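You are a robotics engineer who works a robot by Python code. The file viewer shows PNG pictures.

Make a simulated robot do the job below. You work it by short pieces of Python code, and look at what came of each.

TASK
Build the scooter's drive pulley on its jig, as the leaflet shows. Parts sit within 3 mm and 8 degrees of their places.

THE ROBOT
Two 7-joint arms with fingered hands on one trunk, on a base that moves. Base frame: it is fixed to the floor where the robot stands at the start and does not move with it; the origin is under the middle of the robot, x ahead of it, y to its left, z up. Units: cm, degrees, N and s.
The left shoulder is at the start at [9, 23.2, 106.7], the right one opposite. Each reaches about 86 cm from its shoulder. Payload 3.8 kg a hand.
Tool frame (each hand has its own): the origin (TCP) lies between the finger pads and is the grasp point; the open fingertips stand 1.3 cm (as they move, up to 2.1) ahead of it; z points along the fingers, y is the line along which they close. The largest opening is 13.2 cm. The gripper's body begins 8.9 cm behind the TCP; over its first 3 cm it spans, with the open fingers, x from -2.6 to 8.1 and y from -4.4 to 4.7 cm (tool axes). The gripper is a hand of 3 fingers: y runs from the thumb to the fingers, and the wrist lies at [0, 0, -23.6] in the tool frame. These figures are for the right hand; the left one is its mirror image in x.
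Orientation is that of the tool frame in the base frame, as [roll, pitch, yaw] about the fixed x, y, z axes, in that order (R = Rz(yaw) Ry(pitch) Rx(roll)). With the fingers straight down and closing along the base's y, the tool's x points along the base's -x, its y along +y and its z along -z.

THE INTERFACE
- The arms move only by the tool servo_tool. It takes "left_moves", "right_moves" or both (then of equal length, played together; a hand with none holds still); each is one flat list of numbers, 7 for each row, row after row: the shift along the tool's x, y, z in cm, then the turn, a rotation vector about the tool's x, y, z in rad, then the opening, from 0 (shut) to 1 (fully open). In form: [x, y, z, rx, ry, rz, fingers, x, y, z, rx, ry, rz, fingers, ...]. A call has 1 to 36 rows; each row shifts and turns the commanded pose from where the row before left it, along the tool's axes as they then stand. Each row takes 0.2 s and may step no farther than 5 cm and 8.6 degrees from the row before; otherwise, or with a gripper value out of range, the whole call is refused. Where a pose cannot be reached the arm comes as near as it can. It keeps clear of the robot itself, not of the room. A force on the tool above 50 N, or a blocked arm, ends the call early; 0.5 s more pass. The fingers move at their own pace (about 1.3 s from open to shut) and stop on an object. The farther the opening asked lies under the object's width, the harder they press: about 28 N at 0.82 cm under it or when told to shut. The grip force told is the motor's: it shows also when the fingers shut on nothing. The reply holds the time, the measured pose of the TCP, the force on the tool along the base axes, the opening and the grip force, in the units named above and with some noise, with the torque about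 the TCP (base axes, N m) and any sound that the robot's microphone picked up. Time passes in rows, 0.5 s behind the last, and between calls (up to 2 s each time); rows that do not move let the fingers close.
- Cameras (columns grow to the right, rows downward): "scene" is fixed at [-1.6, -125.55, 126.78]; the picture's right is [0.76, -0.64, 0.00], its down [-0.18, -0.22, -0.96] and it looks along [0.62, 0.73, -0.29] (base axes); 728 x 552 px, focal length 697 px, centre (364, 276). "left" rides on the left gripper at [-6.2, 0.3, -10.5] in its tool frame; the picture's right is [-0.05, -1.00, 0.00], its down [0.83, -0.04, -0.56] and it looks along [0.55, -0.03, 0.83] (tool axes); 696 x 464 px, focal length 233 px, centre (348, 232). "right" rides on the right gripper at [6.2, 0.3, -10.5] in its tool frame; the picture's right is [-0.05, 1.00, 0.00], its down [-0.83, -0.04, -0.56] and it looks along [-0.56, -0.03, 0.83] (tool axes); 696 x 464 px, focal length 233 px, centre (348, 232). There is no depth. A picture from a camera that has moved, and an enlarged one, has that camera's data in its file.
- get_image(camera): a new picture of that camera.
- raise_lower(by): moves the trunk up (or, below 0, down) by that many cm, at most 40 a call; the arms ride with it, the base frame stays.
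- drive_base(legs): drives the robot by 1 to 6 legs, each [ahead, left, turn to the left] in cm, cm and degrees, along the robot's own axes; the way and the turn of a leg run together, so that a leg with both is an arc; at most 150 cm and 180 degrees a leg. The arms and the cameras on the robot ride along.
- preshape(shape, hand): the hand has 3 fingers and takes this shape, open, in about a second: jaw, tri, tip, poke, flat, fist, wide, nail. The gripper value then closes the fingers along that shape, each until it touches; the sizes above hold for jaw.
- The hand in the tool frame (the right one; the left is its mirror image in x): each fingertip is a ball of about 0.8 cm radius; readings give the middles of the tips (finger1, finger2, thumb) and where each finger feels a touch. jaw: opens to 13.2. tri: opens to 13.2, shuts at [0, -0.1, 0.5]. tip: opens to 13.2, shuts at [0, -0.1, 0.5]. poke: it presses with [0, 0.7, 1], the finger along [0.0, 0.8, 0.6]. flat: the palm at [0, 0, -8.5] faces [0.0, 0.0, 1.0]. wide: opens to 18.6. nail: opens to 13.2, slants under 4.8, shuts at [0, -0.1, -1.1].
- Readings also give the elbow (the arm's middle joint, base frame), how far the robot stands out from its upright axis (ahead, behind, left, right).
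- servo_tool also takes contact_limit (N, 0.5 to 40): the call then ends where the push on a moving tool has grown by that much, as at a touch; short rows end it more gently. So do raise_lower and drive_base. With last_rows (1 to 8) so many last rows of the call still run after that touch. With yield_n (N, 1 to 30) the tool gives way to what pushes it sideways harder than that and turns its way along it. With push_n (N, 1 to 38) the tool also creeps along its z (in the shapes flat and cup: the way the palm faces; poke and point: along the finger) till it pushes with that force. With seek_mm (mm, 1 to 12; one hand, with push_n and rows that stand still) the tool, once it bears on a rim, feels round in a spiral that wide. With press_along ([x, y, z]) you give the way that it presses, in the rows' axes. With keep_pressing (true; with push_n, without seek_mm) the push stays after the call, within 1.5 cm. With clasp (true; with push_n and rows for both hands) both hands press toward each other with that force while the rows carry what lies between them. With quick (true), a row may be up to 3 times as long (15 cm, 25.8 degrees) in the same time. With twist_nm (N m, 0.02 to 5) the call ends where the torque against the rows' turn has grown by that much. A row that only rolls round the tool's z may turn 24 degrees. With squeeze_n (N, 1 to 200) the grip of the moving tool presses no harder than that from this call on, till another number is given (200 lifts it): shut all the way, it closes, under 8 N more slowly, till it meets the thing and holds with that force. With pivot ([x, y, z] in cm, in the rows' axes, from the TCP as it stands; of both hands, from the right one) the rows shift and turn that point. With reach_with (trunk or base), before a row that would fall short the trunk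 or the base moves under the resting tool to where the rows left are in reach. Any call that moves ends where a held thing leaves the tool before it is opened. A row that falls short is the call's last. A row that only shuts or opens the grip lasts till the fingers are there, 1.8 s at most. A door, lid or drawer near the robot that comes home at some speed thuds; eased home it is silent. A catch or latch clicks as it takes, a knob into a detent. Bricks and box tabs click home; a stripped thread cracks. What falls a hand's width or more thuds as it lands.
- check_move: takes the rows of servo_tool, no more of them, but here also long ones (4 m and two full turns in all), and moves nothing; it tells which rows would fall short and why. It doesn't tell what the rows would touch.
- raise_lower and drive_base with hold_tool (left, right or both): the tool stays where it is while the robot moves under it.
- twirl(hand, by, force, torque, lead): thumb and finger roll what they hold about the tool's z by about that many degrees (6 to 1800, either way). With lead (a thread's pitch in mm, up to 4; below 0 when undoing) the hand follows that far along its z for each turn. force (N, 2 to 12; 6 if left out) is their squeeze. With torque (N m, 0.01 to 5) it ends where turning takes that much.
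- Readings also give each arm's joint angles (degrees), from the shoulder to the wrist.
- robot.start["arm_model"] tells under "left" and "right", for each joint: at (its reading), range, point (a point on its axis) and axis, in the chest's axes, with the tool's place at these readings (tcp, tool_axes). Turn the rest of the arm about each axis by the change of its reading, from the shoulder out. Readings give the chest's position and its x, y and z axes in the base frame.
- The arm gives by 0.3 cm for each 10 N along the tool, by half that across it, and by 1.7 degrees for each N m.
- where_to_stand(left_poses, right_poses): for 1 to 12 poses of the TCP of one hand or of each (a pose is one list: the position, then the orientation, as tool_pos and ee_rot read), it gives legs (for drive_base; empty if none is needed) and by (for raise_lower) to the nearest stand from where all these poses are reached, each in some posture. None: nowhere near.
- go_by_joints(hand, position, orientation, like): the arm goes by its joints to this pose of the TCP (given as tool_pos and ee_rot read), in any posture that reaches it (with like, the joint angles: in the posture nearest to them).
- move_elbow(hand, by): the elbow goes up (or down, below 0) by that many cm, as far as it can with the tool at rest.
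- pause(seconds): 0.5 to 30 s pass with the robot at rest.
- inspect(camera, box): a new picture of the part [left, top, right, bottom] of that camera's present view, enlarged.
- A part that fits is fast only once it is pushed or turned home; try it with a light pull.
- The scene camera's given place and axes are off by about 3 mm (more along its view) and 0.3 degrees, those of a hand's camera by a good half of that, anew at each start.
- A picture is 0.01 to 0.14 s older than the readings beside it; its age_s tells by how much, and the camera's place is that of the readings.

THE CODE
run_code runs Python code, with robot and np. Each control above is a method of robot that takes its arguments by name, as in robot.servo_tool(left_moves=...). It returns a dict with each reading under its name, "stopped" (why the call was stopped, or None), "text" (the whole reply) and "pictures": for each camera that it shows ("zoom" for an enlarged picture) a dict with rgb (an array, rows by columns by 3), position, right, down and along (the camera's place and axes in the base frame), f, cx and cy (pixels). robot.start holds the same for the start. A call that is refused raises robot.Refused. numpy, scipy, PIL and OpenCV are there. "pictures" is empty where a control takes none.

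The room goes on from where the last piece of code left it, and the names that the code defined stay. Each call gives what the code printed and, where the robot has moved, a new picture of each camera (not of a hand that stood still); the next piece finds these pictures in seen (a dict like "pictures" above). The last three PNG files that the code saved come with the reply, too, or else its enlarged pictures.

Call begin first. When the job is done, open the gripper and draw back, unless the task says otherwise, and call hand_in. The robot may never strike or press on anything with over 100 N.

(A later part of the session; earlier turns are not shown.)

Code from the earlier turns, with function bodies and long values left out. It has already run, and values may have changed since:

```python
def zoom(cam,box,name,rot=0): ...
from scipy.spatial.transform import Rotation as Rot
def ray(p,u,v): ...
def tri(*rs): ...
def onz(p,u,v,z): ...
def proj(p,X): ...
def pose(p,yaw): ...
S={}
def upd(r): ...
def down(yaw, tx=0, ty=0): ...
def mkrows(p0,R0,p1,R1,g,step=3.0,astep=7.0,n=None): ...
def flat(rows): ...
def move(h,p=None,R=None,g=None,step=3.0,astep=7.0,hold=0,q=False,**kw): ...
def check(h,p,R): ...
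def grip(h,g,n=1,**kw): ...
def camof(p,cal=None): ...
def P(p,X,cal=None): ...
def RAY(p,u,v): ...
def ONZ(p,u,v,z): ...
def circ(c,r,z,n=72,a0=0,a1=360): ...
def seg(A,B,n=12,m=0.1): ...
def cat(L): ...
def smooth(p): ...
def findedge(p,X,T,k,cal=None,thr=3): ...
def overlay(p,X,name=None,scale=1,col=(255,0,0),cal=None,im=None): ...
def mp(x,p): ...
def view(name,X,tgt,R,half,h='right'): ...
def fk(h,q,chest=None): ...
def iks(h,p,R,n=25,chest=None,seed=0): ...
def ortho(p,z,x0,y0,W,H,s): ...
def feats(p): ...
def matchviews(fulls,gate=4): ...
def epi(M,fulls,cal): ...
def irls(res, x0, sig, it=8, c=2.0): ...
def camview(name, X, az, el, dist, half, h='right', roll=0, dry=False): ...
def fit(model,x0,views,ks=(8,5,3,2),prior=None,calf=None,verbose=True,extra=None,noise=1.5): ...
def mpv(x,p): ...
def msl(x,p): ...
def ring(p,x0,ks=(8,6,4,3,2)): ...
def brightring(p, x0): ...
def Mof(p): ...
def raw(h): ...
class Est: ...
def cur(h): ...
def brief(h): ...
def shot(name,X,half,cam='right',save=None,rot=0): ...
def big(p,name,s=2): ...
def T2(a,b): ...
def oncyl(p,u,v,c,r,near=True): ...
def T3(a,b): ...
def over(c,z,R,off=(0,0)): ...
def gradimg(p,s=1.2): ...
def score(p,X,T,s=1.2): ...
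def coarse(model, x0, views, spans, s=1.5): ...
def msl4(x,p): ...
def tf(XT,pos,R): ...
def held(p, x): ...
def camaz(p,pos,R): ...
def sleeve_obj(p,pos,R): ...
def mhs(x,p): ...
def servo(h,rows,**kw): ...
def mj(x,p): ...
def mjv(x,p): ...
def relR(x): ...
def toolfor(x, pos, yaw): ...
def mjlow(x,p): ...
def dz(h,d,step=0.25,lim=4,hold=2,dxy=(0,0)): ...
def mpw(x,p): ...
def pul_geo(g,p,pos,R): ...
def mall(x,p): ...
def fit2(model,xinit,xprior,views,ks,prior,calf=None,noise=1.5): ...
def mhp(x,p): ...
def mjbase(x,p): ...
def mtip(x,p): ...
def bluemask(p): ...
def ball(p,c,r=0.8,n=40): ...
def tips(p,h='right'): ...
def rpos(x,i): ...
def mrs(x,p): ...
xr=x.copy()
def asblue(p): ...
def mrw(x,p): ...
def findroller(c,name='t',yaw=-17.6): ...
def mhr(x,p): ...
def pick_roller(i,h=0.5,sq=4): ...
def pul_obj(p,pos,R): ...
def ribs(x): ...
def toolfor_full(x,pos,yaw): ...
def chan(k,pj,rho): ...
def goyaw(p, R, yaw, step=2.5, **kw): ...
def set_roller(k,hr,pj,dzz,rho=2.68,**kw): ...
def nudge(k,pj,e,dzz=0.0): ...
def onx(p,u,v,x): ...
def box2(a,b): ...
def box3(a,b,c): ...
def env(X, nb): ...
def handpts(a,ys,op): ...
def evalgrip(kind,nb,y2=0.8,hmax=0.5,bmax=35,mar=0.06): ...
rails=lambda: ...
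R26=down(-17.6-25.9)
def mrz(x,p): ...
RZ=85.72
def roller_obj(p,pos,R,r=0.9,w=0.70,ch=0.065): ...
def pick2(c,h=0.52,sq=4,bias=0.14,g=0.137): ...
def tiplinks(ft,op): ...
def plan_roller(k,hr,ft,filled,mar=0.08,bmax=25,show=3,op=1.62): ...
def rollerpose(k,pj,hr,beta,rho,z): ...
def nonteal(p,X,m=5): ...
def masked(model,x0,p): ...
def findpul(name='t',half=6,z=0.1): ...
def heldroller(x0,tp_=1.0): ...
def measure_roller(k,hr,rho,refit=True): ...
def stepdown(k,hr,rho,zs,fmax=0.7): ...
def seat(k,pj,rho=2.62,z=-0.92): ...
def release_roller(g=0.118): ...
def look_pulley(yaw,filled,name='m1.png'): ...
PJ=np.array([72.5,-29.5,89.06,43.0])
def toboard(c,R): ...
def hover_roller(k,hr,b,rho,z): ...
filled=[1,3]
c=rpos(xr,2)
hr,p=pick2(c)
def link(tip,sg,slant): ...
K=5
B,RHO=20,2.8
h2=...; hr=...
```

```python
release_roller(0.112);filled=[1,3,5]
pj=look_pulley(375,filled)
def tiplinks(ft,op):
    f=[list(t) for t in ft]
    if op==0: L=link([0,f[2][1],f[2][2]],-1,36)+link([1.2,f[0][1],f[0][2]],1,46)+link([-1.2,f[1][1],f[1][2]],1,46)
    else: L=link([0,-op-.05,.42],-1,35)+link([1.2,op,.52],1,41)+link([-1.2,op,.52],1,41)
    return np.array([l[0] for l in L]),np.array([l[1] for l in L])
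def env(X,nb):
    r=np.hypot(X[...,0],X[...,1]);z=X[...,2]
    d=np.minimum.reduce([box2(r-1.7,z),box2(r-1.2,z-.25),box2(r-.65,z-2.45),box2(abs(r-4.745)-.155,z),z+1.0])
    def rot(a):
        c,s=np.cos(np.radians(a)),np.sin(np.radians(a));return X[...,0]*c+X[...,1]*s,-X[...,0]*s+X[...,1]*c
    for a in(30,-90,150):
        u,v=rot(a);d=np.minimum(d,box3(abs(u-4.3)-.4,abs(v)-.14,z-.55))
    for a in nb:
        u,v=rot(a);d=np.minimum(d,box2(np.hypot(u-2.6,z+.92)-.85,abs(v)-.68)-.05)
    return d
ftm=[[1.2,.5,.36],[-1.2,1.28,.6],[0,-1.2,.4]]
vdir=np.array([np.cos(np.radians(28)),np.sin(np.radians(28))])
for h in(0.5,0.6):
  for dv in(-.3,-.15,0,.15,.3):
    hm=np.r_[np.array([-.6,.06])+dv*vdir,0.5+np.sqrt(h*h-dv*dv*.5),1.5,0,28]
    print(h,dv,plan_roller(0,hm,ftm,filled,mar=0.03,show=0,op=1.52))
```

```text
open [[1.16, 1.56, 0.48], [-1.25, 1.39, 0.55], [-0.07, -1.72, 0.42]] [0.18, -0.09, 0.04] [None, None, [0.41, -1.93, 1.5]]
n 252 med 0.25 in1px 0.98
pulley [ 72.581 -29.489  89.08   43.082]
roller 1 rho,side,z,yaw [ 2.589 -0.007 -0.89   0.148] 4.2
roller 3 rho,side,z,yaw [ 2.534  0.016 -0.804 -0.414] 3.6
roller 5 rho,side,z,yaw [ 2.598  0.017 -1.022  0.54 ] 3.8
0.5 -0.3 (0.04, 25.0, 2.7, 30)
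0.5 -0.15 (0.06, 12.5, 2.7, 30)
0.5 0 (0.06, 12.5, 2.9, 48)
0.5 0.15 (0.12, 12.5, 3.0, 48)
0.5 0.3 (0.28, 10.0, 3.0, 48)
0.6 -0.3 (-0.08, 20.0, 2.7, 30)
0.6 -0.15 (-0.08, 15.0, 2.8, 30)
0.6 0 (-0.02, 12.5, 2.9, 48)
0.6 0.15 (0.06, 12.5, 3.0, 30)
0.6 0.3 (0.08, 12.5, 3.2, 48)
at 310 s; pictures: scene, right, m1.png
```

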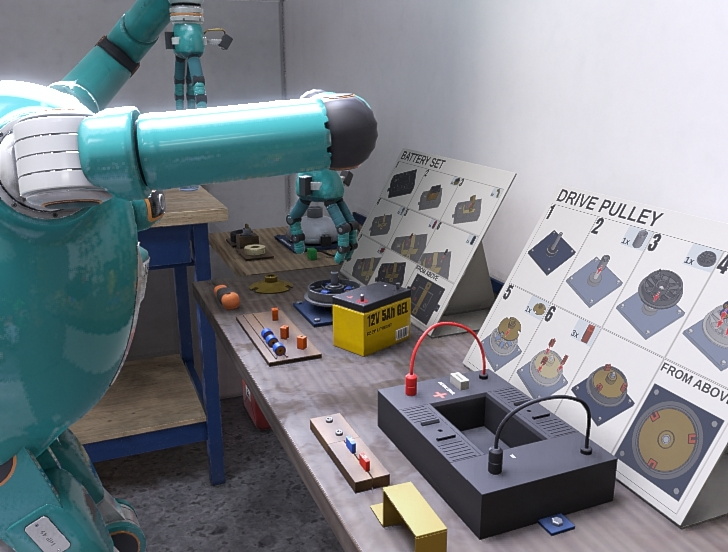

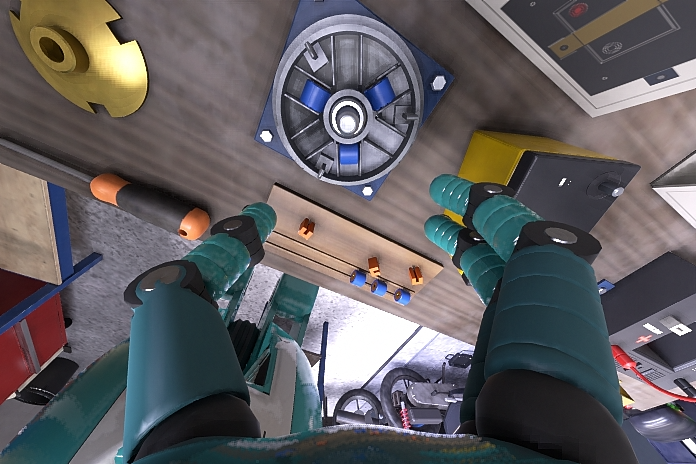

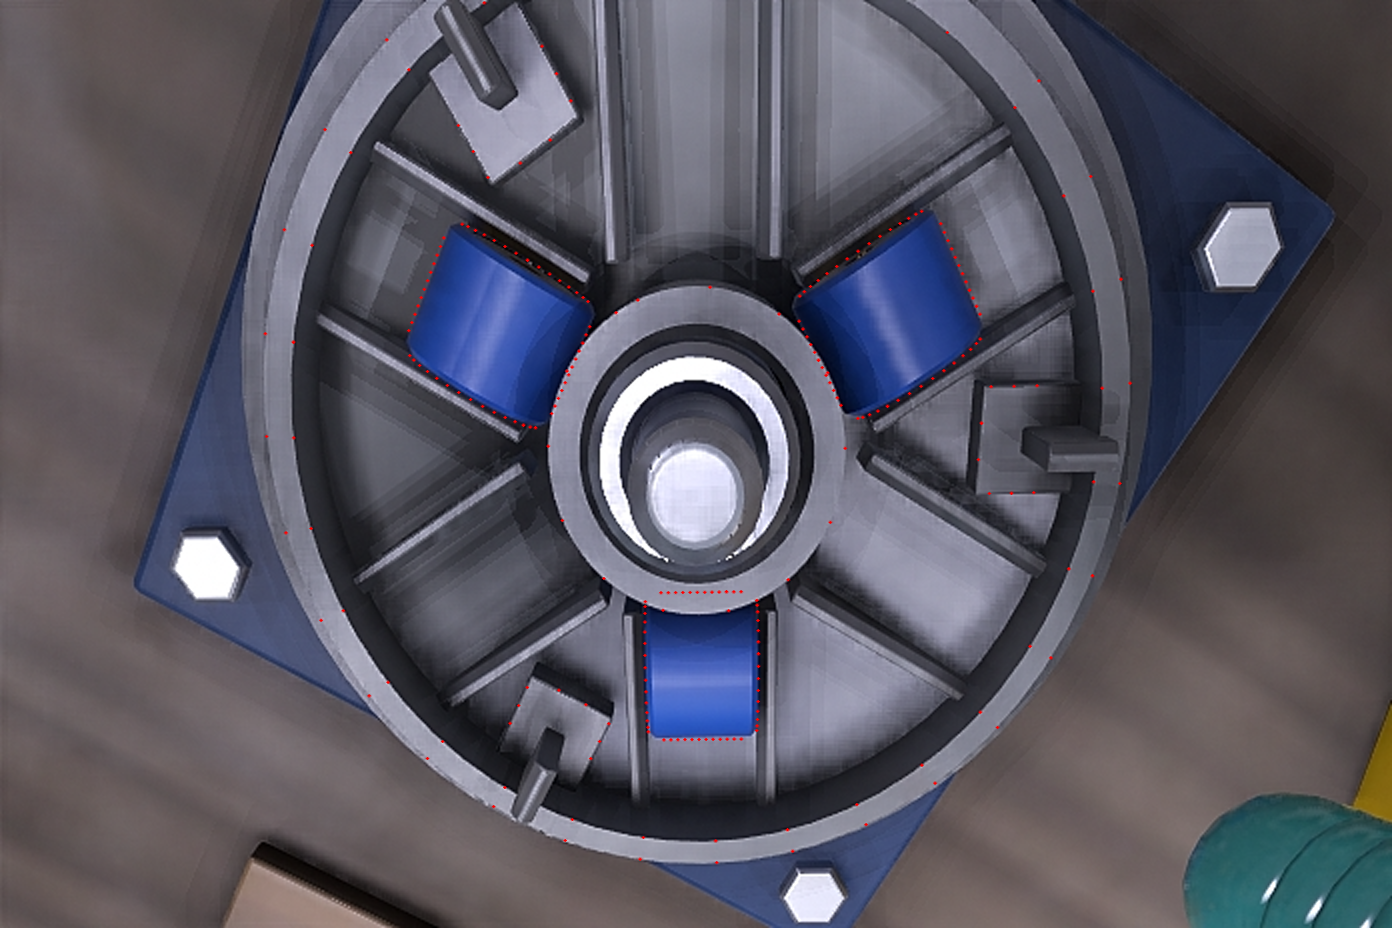

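```python
RM=down(162.4+25.9)
def pick3(c,h=0.57,sq=4,bias=-0.1,g=0.137,dv=-0.1):
    c=np.r_[c[:2],RZ];u=np.array([-np.sin(np.radians(25.9)),np.cos(np.radians(25.9))]);v=np.array([u[1],-u[0]])
    aim0=np.array([-0.6,-0.03])+dv*v;aim=aim0+u*bias
    t=check('right',over(c,86.7,RM,aim),RM)
    if not t.startswith('every'): print(t);return None,shot('t',c,2)
    move('right',over(c,88.6,RM,aim),RM,g=g,step=2,hold=3,q=True)
    x,sc,p=findroller(c);print('seen',x,round(sc,2))
    if sc<3.2: return None,p
    for z in(87.7,RZ+h+0.48):
        r=move('right',over(x,z,RM,aim),RM,step=0.35,hold=3,contact_limit=2.5,q=True)
        if r['stopped']: print(brief('right'),r.get('right_touch'));return None,shot('t',c,2)
        x,sc,p=findroller(np.r_[x[:2],RZ]);tp,tR=cur('right');loc=tR.inv().apply(x[:3]-tp);print('in tool',loc,'aim',aim,round(x[3],1),round(sc,2),r['right_mean force'])
        if sc<2.6 or np.abs(loc[:2]-aim).max()>0.3: return None,p
    move('right',tp+tR.apply([loc[0]-aim0[0],loc[1]-aim0[1],0]),RM,g=0.11,hold=2,q=True)
    r=grip('right',0.0,4,squeeze_n=sq);print(brief('right'),r['right_fingertips'],r.get('right_touch'))
    tp,tR=cur('right');r=move('right',tp+[0,0,2.4],RM,step=0.6,hold=3);print(r['right_fingertips'],r.get('right_touch'))
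    x,sc,p=heldroller([aim0[0],0.0,0.5+h,1.5,0,27]);print('held',x,round(sc,2))
    return x,p
def findroller(c,name='t',yaw=-17.6):
    p=shot(name,c,2);q=asblue(p);x0=np.r_[c,yaw]
    x,sc=coarse(masked(mrw,x0,p),x0,[q],{0:(.5,.04),1:(.5,.04)},s=2);x=fit(masked(mrw,x,p),x,[q],ks=(6,4,3),prior=[.2,.2,.02,2],verbose=False)
    return x,sc,p
c=rpos(xr,3)
tp,tR=cur('right');move('right',[64,-31,97],down(290),g=0.137,q=True)
move('right',over(c,95,RM,(-0.6,0)),RM,q=True);print(S['right_joint angles'])
hr,p=pick3(c)
overlay(p,mhr(hr,p)[0] if hr is not None else np.zeros((1,3)),'m0.png');
```

```text
[105.4, 57.5, -78.4, 133.3, -83.4, 81.9, 164.6]
seen [ 54.648 -34.59   85.724 -17.876] 4.15
in tool [-0.709 -0.099  2.046] aim [-0.646 -0.164] -17.8 4.9 [0.0, -0.09, 0.0]
in tool [-0.618 -0.209  1.047] aim [-0.646 -0.164] -17.9 4.92 [-0.15, 0.36, -0.12]
right: p=[53.99, -34.59, 86.77] r=[180.0, 0.0, -171.7] F=[-0.01, 0.08, 0.41] M=[-0.02, -0.02, 0.0] w=0.38 gf=4.0 stop=None [[1.2, 0.55, 0.48], [-1.28, 1.3, 0.59], [-0.07, -1.18, 0.35]] [None, [-0.91, 0.67, 0.61], [-0.28, -0.64, 0.45]]
right: p=[53.98, -34.61, 89.17] r=[180.0, 0.0, -171.7] F=[-0.19, 0.2, 0.19] M=[-0.01, -0.02, -0.01] w=0.38 gf=3.8 stop=None
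[[1.2, 0.55, 0.48], [-1.28, 1.3, 0.59], [-0.07, -1.18, 0.35]] [None, [-0.9, 0.69, 0.61], [-0.32, -0.6, 0.44]]
held [-0.728  0.024  1.069  1.507  0.    27.2  ] 4.6
at 324 s; pictures: scene, right, m0.png
```

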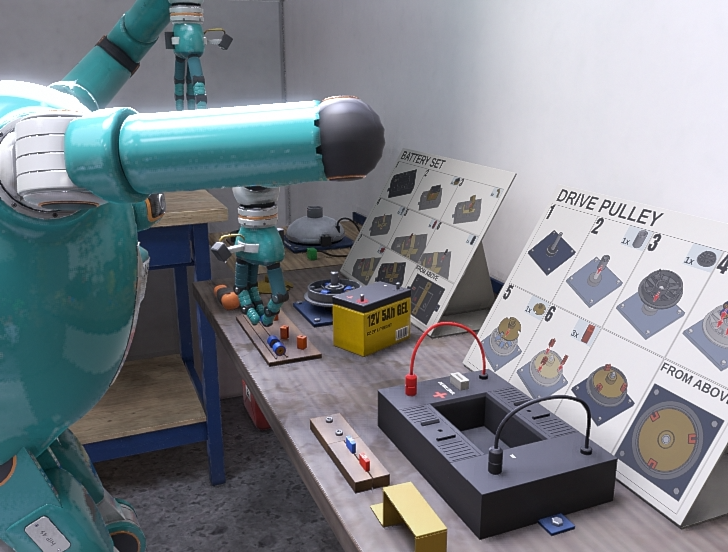

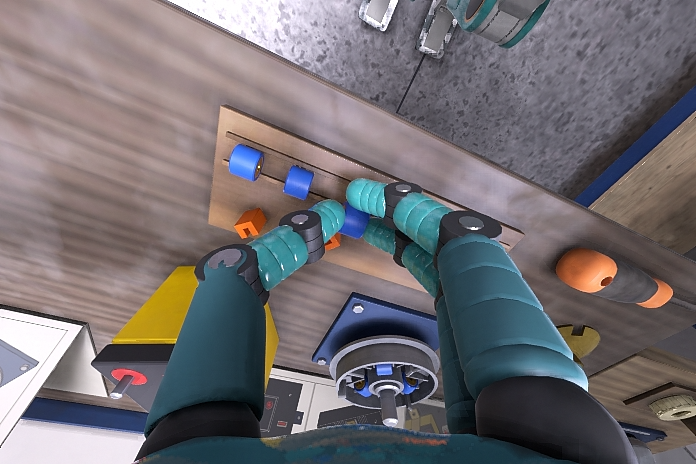

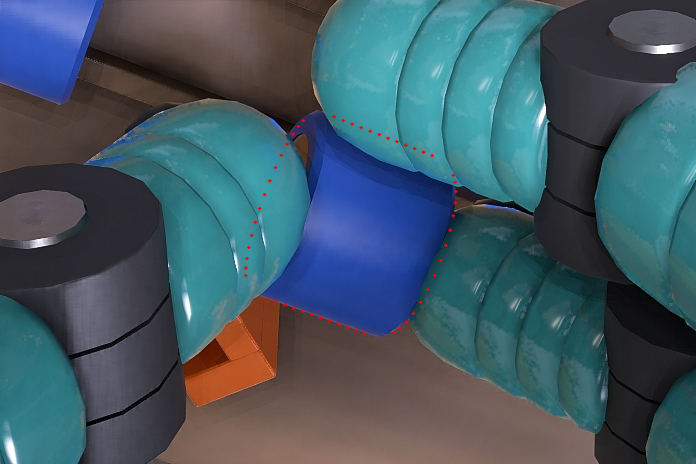

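```python
PJ=np.array([72.54,-29.5,89.08,43.05])
K=4;z,B,RHO,_=plan_roller(K,hr,S['right_fingertips'],filled,mar=0.04,op=1.54);RHO=max(RHO,2.8)
h2=hover_roller(K,hr,B,RHO,1.0)
if h2 is not None:
    hr=h2;stepdown(K,hr,RHO,[0.6,0.35,z+0.15,z+0.03])
    h2,pj,e=measure_roller(K,hr,RHO,refit=False)
```

```text
4 [60, -60] [(0.04, 12.5, 2.7, 30), (0.08, 10.0, 2.7, 48), (0.08, 15.0, 2.7, 30)]
held [-0.727 -0.026  1.063  1.534  0.    27.648] 3.2
at 330 s; pictures: scene, right, m1.png
```

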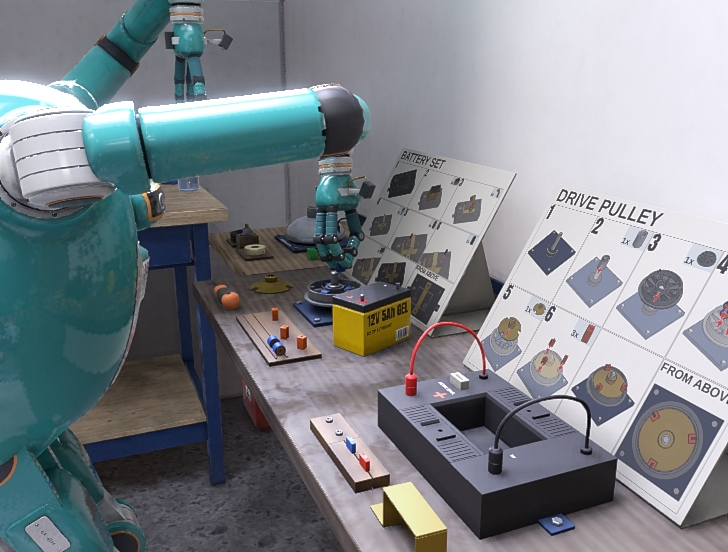

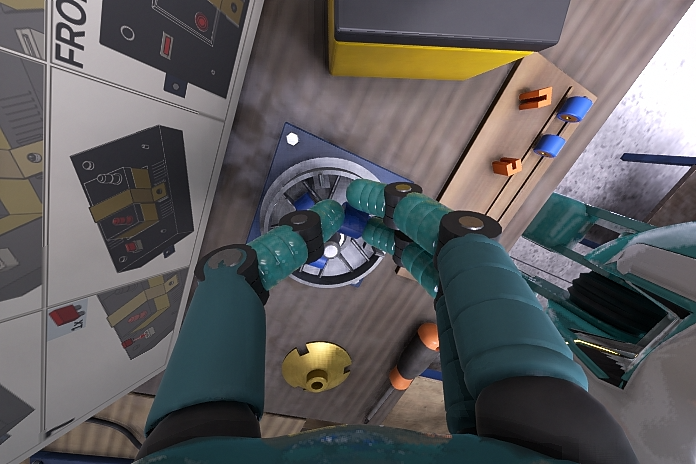

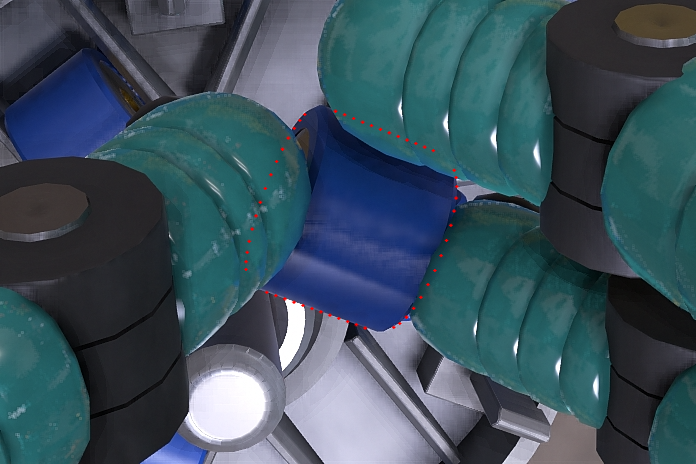

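```python
hr=np.array([-0.727,-0.026,1.063,1.53,0,27.6])
t,R=rollerpose(K,PJ,hr,B,RHO,1.0);r=move('right',t,R,step=0.8,hold=3,contact_limit=3)
if not r['stopped']:
    h2,pj,e=measure_roller(K,hr,RHO,refit=False)
    stepdown(K,hr,RHO,[0.6,0.35,0.18,0.06])
    h2,pj,e=measure_roller(K,hr,RHO,refit=False)
```

```text
right: p=[71.95, -32.65, 91.24] r=[172.6, -11.1, -78.8] F=[-0.17, -0.34, -0.47] M=[-0.06, 0.03, 0.0] w=0.37 gf=4.0 stop=None
n 179 med 0.21 in1px 0.93
held [-0.718 -0.031  1.058  1.555  0.    27.596] 3.2 | pulley [ 72.555 -29.508  89.124  43.201] 
   roller in channel frame [-0.004 -0.002  0.941] yaw -0.2 tilt 0.0 [105.5, 29.9, -83.3, 81.1, -87.3, 94.5, 47.1]
n 178 med 0.24 in1px 0.91
  was [-0.004 -0.003  0.94 ] -> z 0.6 F [ 0.07 -0.03 -0.05] [False, True, True]
n 178 med 0.03 in1px 0.95
  was [-0.042 -0.077  0.796] -> z 0.35 F [-0.13  0.52  0.11] [False, True, True]
n 176 med 0.04 in1px 0.96
  was [-0.016  0.015  0.242] -> z 0.18 F [-0.03  0.41  0.17] [False, True, True]
n 180 med 0.24 in1px 0.93
  was [-0.029  0.     0.15 ] -> z 0.06 F [-0.34  1.24  0.36] [False, True, True]
  touch [None, [-0.84, 0.63, 0.67], [-0.23, -0.74, 0.49]]
n 181 med 0.23 in1px 0.91
held [-0.806  0.07   1.064  1.526 -0.    19.768] 2.8 | pulley [ 72.542 -29.551  89.013  43.097] 
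   roller in channel frame [-0.027  0.001  0.155] yaw -0.2 tilt 0.0 [104.9, 29.6, -83.6, 80.9, -87.9, 93.8, 47.1]
at 337 s; pictures: scene, right, m1.png
```

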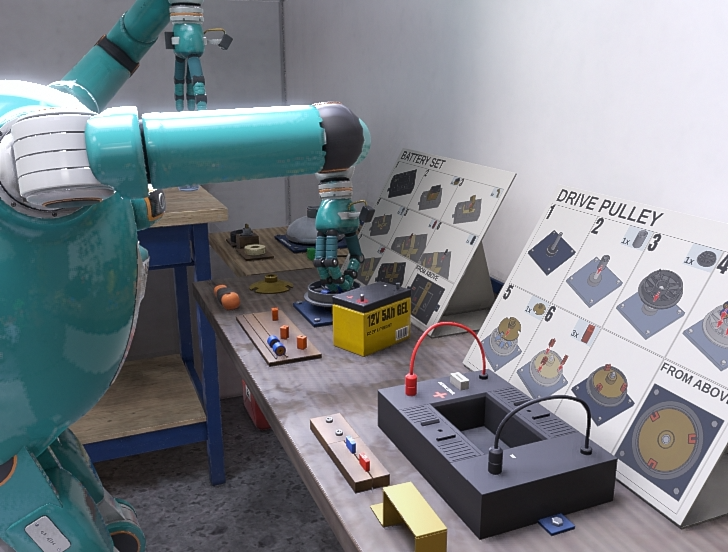

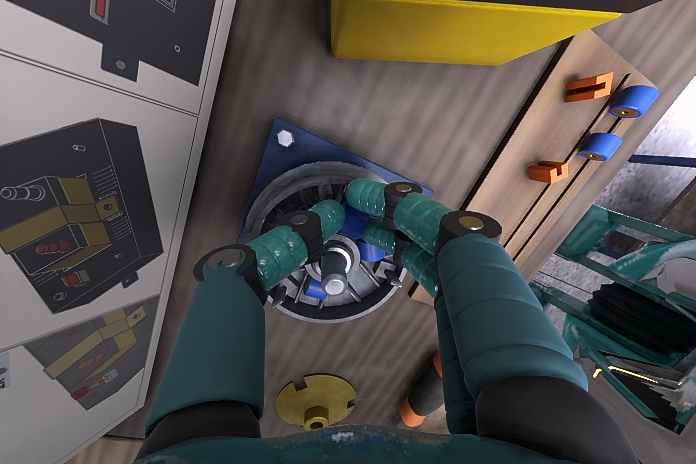

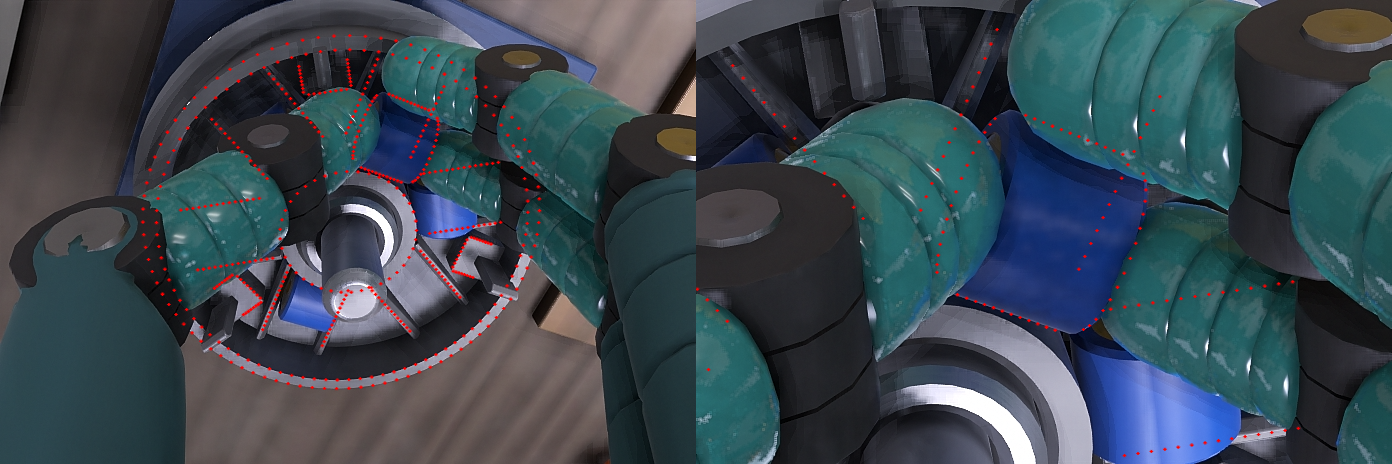

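```python
r=upd(robot.pause(seconds=2));print(r['right_mean force'],r['right_moment'],r.get('right_touch'),r['right_fingertips'])
s=shot('sc',cur('right')[0],4,cam='scene',save='m2.png')
pj,p=findpul();pos,Ro=held(p,hr);Rc=Rot.from_euler('z',pj[3]-30+60*K,degrees=True);print(pj,Rc.inv().apply(pos-pj[:3]))
X,rad=tiplinks(S['right_fingertips'],0);Y=Rc.inv().apply(p['tp']+p['tR'].apply(X)-pj[:3]);print(np.round(env(Y,[60,-60])-rad,2).reshape(3,-1))
X,rad=tiplinks(S['right_fingertips'],1.54);Y=Rc.inv().apply(p['tp']+p['tR'].apply(X)-pj[:3]);print(np.round(env(Y,[60,-60])-rad,2).reshape(3,-1))
```

```text
[-0.24, 0.61, 0.19] [-0.03, -0.02, 0.03] [None, [-0.89, 0.7, 0.48], [-0.22, -0.74, 0.5]] [[1.2, 0.55, 0.48], [-1.22, 1.13, 0.63], [-0.07, -1.18, 0.35]]
n 178 med 0.02 in1px 0.94
[ 72.548 -29.555  89.013  43.05 ] [ 2.77  -0.004  0.155]
[[0.11 0.32 0.65 1.06 1.27 1.45 1.85 2.4  0.65 0.17]
 [0.37 0.75 1.14 1.52 1.86 2.02 2.84 3.76 0.17 0.37]
 [0.46 0.64 0.93 1.19 1.43 1.5  2.31 3.21 0.57 0.74]]
[[0.04 0.31 0.7  1.08 1.37 1.57 2.08 2.63 0.31 0.18]
 [0.46 0.88 1.3  1.72 2.08 2.31 3.11 4.04 0.22 0.79]
 [0.53 0.8  1.02 1.31 1.63 1.73 2.57 3.48 0.66 0.62]]
at 339 s; pictures: scene, m2.png
```

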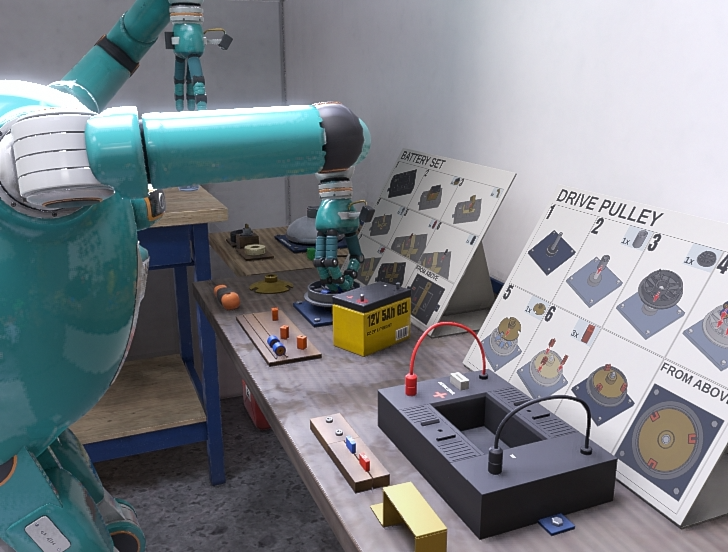

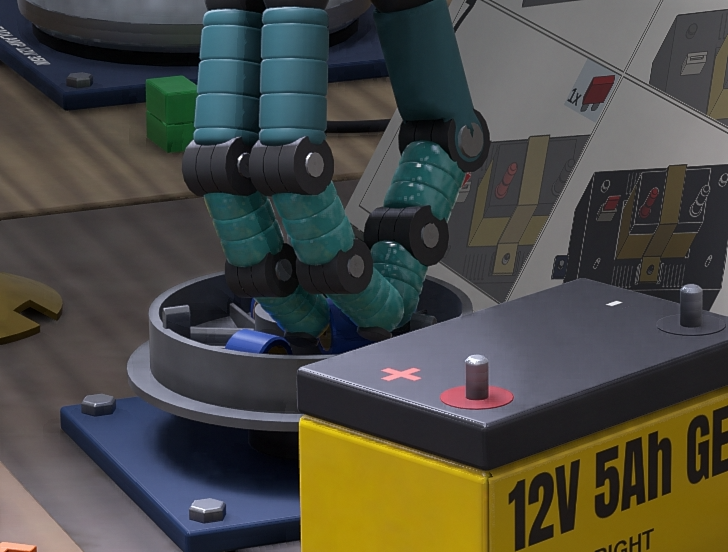

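```python
def centre(k,hr,rho,z,tol=0.04,n=5):
    for i in range(n):
        pj,p=findpul();pos,Ro=held(p,hr);Rc=Rot.from_euler('z',pj[3]-30+60*k,degrees=True)
        e=Rc.inv().apply(pos-pj[:3])-[rho,0,z];F=np.array(S.get('right_mean force',[0,0,0]))
        print('  err',e,'F',F)
        if abs(e[1])<tol and abs(e[0])<0.07 and abs(e[2])<0.12 and np.linalg.norm(F)<0.6 and i>0: return True
        tp,tR=cur('right');move('right',tp-Rc.apply(e*[.7,.7,.7]),tR,hold=5,q=True)
    return False
if centre(K,hr,2.72,0.2):
    release_roller(0.112);filled=[1,3,4,5]
    pj=look_pulley(255,filled)
```

```text
n 178 med 0.02 in1px 0.93
  err [ 0.051 -0.003 -0.044] F [-0.24  0.61  0.19]
n 181 med 0.21 in1px 0.97
  err [ 0.038 -0.018 -0.137] F [-0.24  0.34  0.6 ]
n 181 med 0.21 in1px 0.94
  err [ 0.039 -0.019 -0.03 ] F [-0.33  0.28 -0.09]
open [[1.21, 1.4, 0.49], [-1.21, 1.6, 0.58], [-0.02, -1.71, 0.41]] [0.02, 0.17, -0.03] None
n 254 med 0.24 in1px 0.99
pulley [ 72.443 -29.555  89.047  42.979]
roller 1 rho,side,z,yaw [ 2.527 -0.003 -0.801 -0.588] 3.7
roller 3 rho,side,z,yaw [ 2.574  0.021 -0.818 -0.304] 3.8
roller 4 rho,side,z,yaw [ 2.576  0.006 -0.765  0.234] 4.1
roller 5 rho,side,z,yaw [ 2.565  0.017 -0.799 -0.134] 4.0
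at 348 s; pictures: scene, right, m1.png
```

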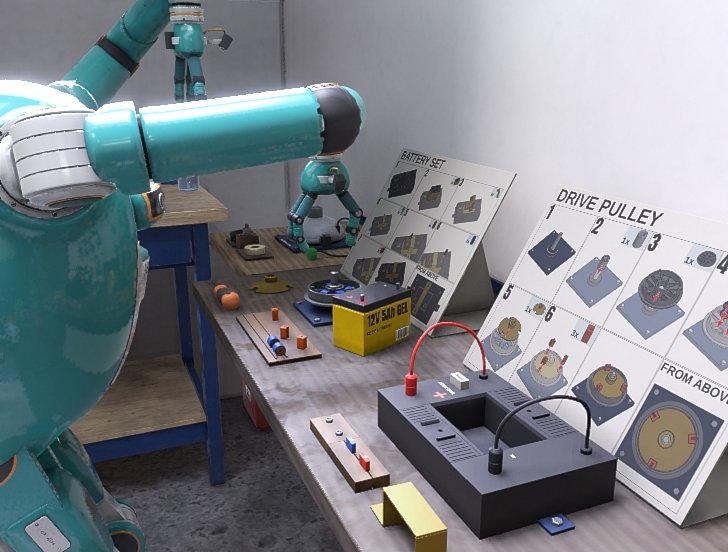

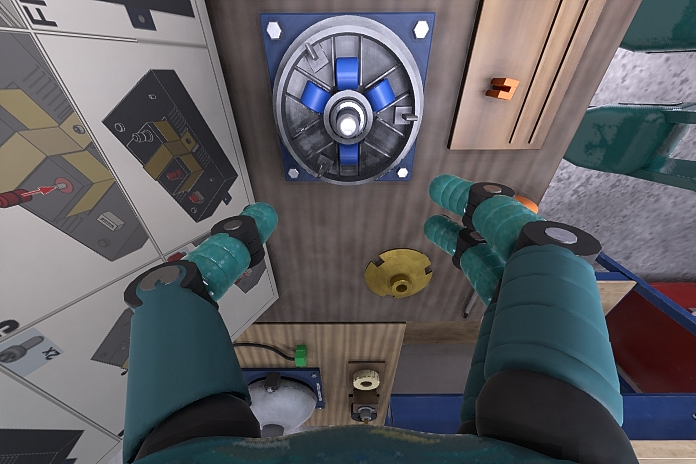

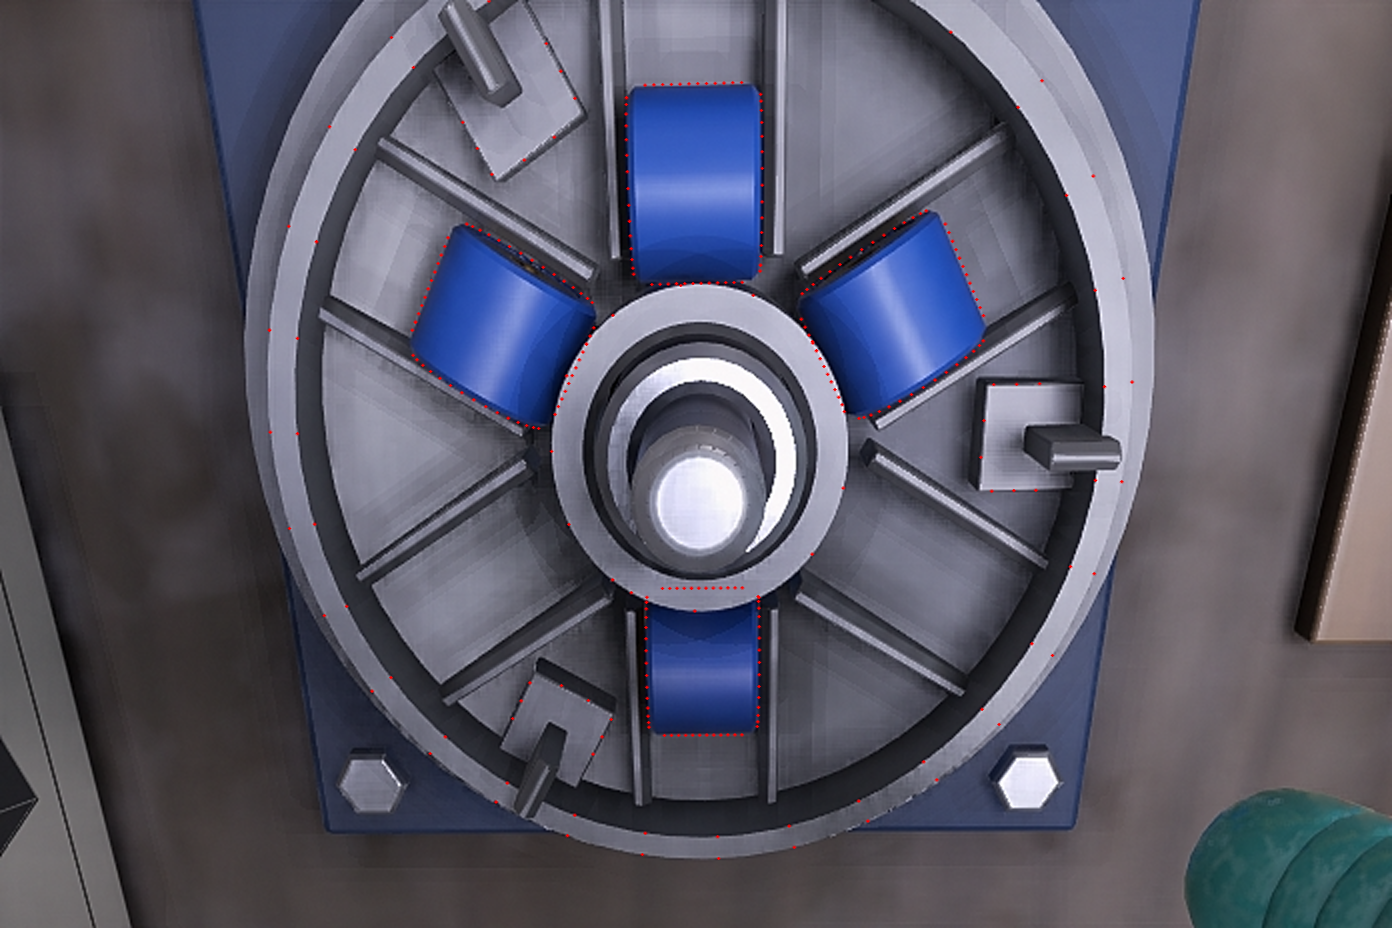

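```python
c=rpos(xr,4)
move('right',[62,-33,97],down(225),g=0.137,q=True)
move('right',over(c,95,RM,(-0.6,0)),RM,q=True);print(S['right_joint angles'])
hr,p=pick3(c)
overlay(p,mhr(hr,p)[0] if hr is not None else np.zeros((1,3)),'m0.png')
if hr is not None:
    z,B,RHO,_=plan_roller(2,hr,S['right_fingertips'],filled,mar=0.04,op=1.54)
    tp,tR=cur('right');move('right',[tp[0],tp[1],96],tR,step=1.5,q=True)
    t,R=rollerpose(2,PJ,hr,0,2.72,0);move('right',np.r_[t[:2],96],down(185),step=2.5,hold=2);print(S['right_joint angles'])
    for b in(12.5,8):
        t,R=rollerpose(2,PJ,hr,b,2.72,0.1);print(R.as_euler('xyz',degrees=True),check('right',t,R))
        for m,q_,e_ in [s_ for s_ in iks('right',t,R,n=25) if s_[1][5]>0 and s_[1][0]>40][:4]: print('   ',round(m),np.round(q_),e_)
```

```text
[104.6, 65.2, -79.0, 136.7, -83.0, 80.7, 160.1]
seen [ 53.72  -38.043  85.731 -17.828] 4.23
in tool [-0.68  -0.036  1.987] aim [-0.646 -0.164] -18.1 4.6 [0.21, -0.13, -0.02]
in tool [-0.538 -0.129  1.005] aim [-0.646 -0.164] -18.1 4.64 [-0.1, 0.25, 0.2]
right: p=[52.94, -37.99, 86.74] r=[180.0, 0.0, -171.7] F=[-0.01, 0.06, 0.08] M=[-0.02, 0.0, 0.02] w=0.78 gf=4.3 stop=None [[1.21, 0.47, 0.37], [-1.23, 1.31, 0.52], [-0.05, -1.26, 0.27]] [None, [-0.86, 0.68, 0.51], [-0.39, -0.58, 0.46]]
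right: p=[52.94, -37.98, 89.13] r=[180.0, 0.0, -171.7] F=[-0.02, 0.42, -0.27] M=[0.01, 0.03, 0.02] w=0.75 gf=3.8 stop=None
[[1.21, 0.47, 0.37], [-1.23, 1.31, 0.52], [-0.04, -1.22, 0.34]] [None, [-0.87, 0.62, 0.47], [-0.41, -0.59, 0.5]]
held [-0.729  0.036  1.069  1.509  0.    27.935] 4.39
2 [60, -60] [(0.08, 10.0, 2.7, 48), (0.08, 12.5, 2.7, 30), (0.06, 17.5, 2.8, 30)]
right: p=[69.89, -27.3, 96.02] r=[180.0, -0.0, -175.0] F=[0.32, -0.2, -0.15] M=[-0.01, -0.01, -0.03] w=0.75 gf=4.3 stop=None
[109.0, 35.5, -79.3, 93.0, -81.7, 85.4, 149.5]
[172.561 -11.024 161.558] every row is in reach
right fingertips at the last pose, as now bent (base frame): [[69.2, -26.6, 90.3], [71.7, -26.6, 89.8], [69.7, -28.6, 89.9]]
    25 [ 128.   30. -122.   85.  -37.   53.  144.] [ 53.998 -47.636 129.708]
    22 [ 123.   33. -113.   85.  -47.   58.  150.] [ 54.213 -49.966 127.379]
    9 [ 99.  35. -77.  86. -78.  81. 163.] [ 54.147 -54.559 115.914]
    5 [ 139.   20. -142.   85.   -7.   47.  123.] [ 53.127 -40.839 133.39 ]
[174.724  -7.063 161.218] every row is in reach
right fingertips at the last pose, as now bent (base frame): [[69.1, -26.6, 90.2], [71.6, -26.6, 89.8], [69.7, -28.6, 90.0]]
    23 [ 131.   29. -123.   88.  -41.   50.  149.] [ 53.759 -46.763 130.731]
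    21 [ 129.   30. -120.   88.  -45.   52.  151.] [ 53.866 -47.523 130.089]
    6 [ 141.   19. -141.   88.  -13.   43.  130.] [ 52.688 -40.251 134.183]
    0 [  74.   18.  -37.   88. -116.  115.  162.] [ 52.273 -49.226 101.523]
at 363 s; pictures: scene, right, m0.png
```

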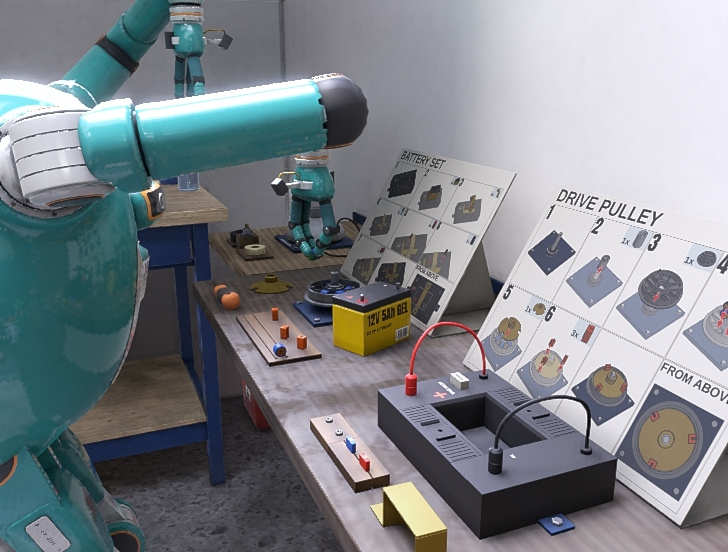

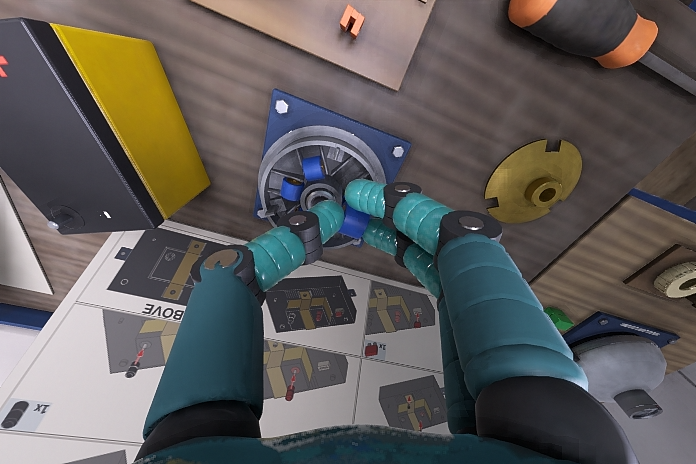

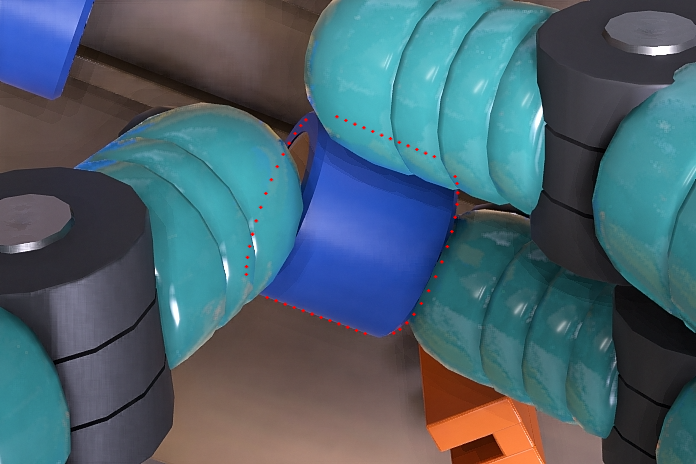

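```python
K,B,RHO=2,15,2.74
t,R=rollerpose(K,PJ,hr,B,RHO,1.0);print(check('right',t,R))
move('right',np.r_[t[:2],94.5],R,astep=4,hold=2)
h2,sc,q=heldroller(hr);print(h2,sc)
if np.abs(h2[:3]-hr[:3]).max()<0.12 and abs(h2[5]-hr[5])<2.5: hr=h2
t,R=rollerpose(K,PJ,hr,B,RHO,1.0);r=move('right',t,R,step=0.8,hold=3,contact_limit=3)
if not r['stopped']:
    h2,pj,e=measure_roller(K,hr,RHO,refit=False)
    stepdown(K,hr,RHO,[0.6,0.35,0.18])
    ok=centre(K,hr,RHO,0.16)
    h2,pj,e=measure_roller(K,hr,RHO,refit=False)
```

```text
every row is in reach
right fingertips at the last pose, as now bent (base frame): [[69.2, -26.6, 91.3], [71.7, -26.6, 90.7], [69.7, -28.6, 90.8]]
right: p=[70.2, -27.5, 94.48] r=[171.3, -13.2, 161.8] F=[0.1, 0.27, 0.3] M=[0.02, 0.03, 0.03] w=0.45 gf=4.2 stop=None
[-0.732  0.083  1.066  1.526  0.    31.468] 3.862337537777356
right: p=[70.15, -27.55, 91.29] r=[171.3, -13.2, 161.8] F=[0.0, 0.3, 0.24] M=[0.05, 0.04, -0.01] w=0.45 gf=4.1 stop=None
n 185 med 0.23 in1px 0.94
held [-0.675 -0.001  1.065  1.532  0.    28.49 ] 4.0 | pulley [ 72.58  -29.422  89.005  42.98 ] 
   roller in channel frame [-0.038  0.102  1.102] yaw 0.1 tilt -0.0 [100.1, 36.3, -78.0, 84.3, -73.6, 80.7, 160.6]
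n 186 med 0.23 in1px 0.93
  was [-0.038  0.102  1.102] -> z 0.6 F [ 0.05  0.09 -0.32] [False, True, True]
n 181 med 0.22 in1px 0.96
  was [-0.015 -0.086  0.624] -> z 0.35 F [ 0.36 -0.18 -0.32] [False, True, True]
n 181 med 0.02 in1px 0.95
  was [-0.044  0.032  0.316] -> z 0.18 F [ 0.13 -0.18 -0.28] [False, True, True]
n 178 med 0.23 in1px 0.98
  err [-0.051  0.031  0.01 ] F [ 0.13 -0.18 -0.28]
n 182 med 0.24 in1px 0.97
  err [-0.035 -0.072  0.007] F [ 0.15 -0.04 -0.12]
n 177 med 0.02 in1px 0.96
  err [ 0.052 -0.059  0.006] F [-0.08  0.06 -0.03]
n 177 med 0.24 in1px 0.99
  err [ 0.003 -0.019 -0.046] F [-0.17 -0.07 -0.23]
n 176 med 0.24 in1px 0.99
held [-0.68  -0.004  1.065  1.529  0.    28.161] 4.5 | pulley [ 72.487 -29.509  89.079  43.03 ] 
   roller in channel frame [ 0.003 -0.019  0.114] yaw 0.1 tilt -0.0 [99.3, 35.7, -78.5, 83.9, -74.2, 79.9, 160.4]
at 375 s; pictures: scene, right, m1.png
```

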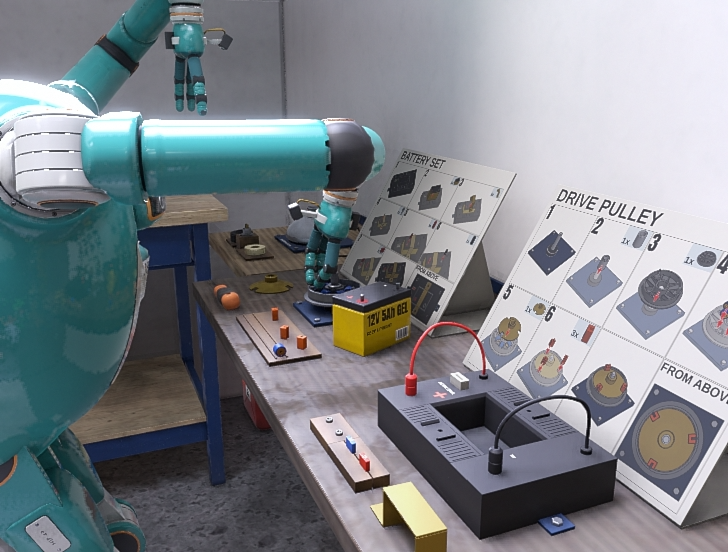

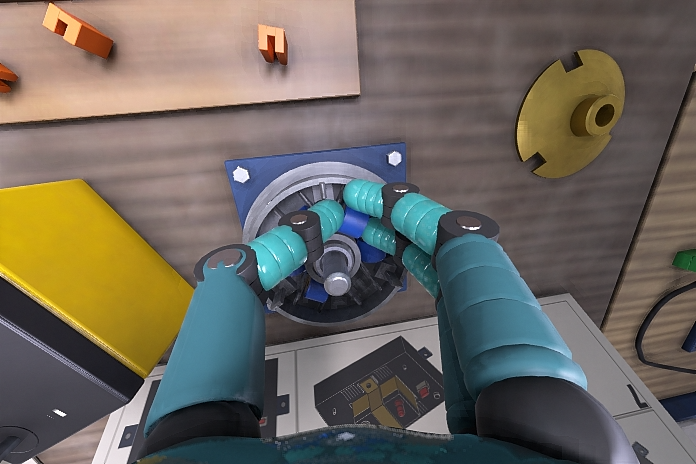

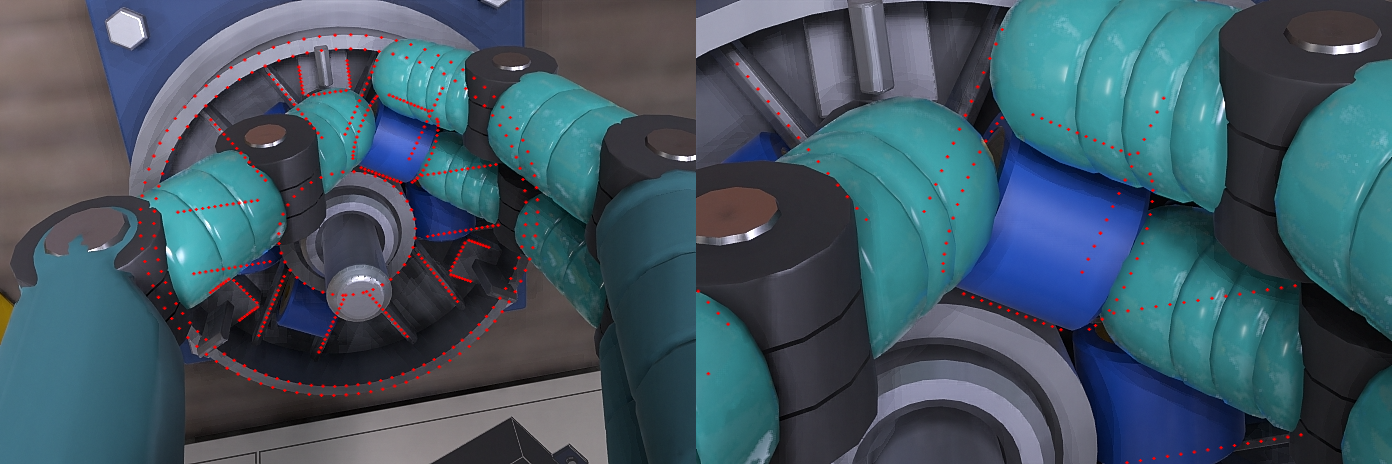

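```python
release_roller(0.112);filled=[1,2,3,4,5]
pj=look_pulley(195,filled)
c=rpos(xr,5)
move('right',over(c,96,RM,(-0.6,0)),RM,g=0.137,q=True);print(S['right_joint angles'])
hr,p=pick3(c,bias=0)
overlay(p,mhr(hr,p)[0] if hr is not None else np.zeros((1,3)),'m0.png');
```

```text
open [[1.18, 1.47, 0.49], [-1.21, 1.44, 0.41], [0.01, -1.59, 0.43]] [-0.03, 0.1, -0.14] None
n 260 med 0.24 in1px 0.99
pulley [ 72.531 -29.429  89.088  43.129]
roller 1 rho,side,z,yaw [ 2.565  0.008 -0.836  0.811] 3.5
roller 2 rho,side,z,yaw [ 2.594  0.043 -0.886  0.15 ] 3.6
roller 3 rho,side,z,yaw [ 2.58   0.048 -0.711  0.301] 3.8
roller 4 rho,side,z,yaw [ 2.582  0.027 -0.945 -0.545] 3.9
roller 5 rho,side,z,yaw [ 2.541  0.017 -0.813 -0.142] 3.6
[102.3, 73.7, -76.6, 140.0, -81.5, 81.6, 154.6]
seen [ 52.647 -41.414  85.732 -17.708] 4.29
in tool [-0.589 -0.096  1.976] aim [-0.69  -0.074] -18.2 4.85 [0.07, -0.08, 0.09]
in tool [-0.542 -0.097  1.082] aim [-0.69  -0.074] -17.5 4.72 [0.26, 0.2, -0.13]
right: p=[51.79, -41.44, 86.8] r=[180.0, 0.0, -171.7] F=[0.02, 0.18, 0.06] M=[0.02, 0.04, -0.02] w=0.37 gf=3.7 stop=None [[1.2, 0.49, 0.35], [-1.22, 1.29, 0.66], [0.0, -1.13, 0.44]] [None, [-0.86, 0.91, 0.57], [-0.39, -0.49, 0.51]]
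right: p=[51.79, -41.42, 89.2] r=[180.0, 0.0, -171.7] F=[0.18, -0.03, -0.47] M=[-0.02, -0.03, -0.02] w=0.38 gf=3.7 stop=None
[[1.2, 0.49, 0.35], [-1.22, 1.29, 0.66], [0.0, -1.13, 0.44]] [None, [-0.92, 0.77, 0.59], [-0.28, -0.48, 0.61]]
held [-0.658  0.077  1.066  1.517  0.    27.489] 4.51
at 392 s; pictures: scene, right, m1.png, m0.png
```

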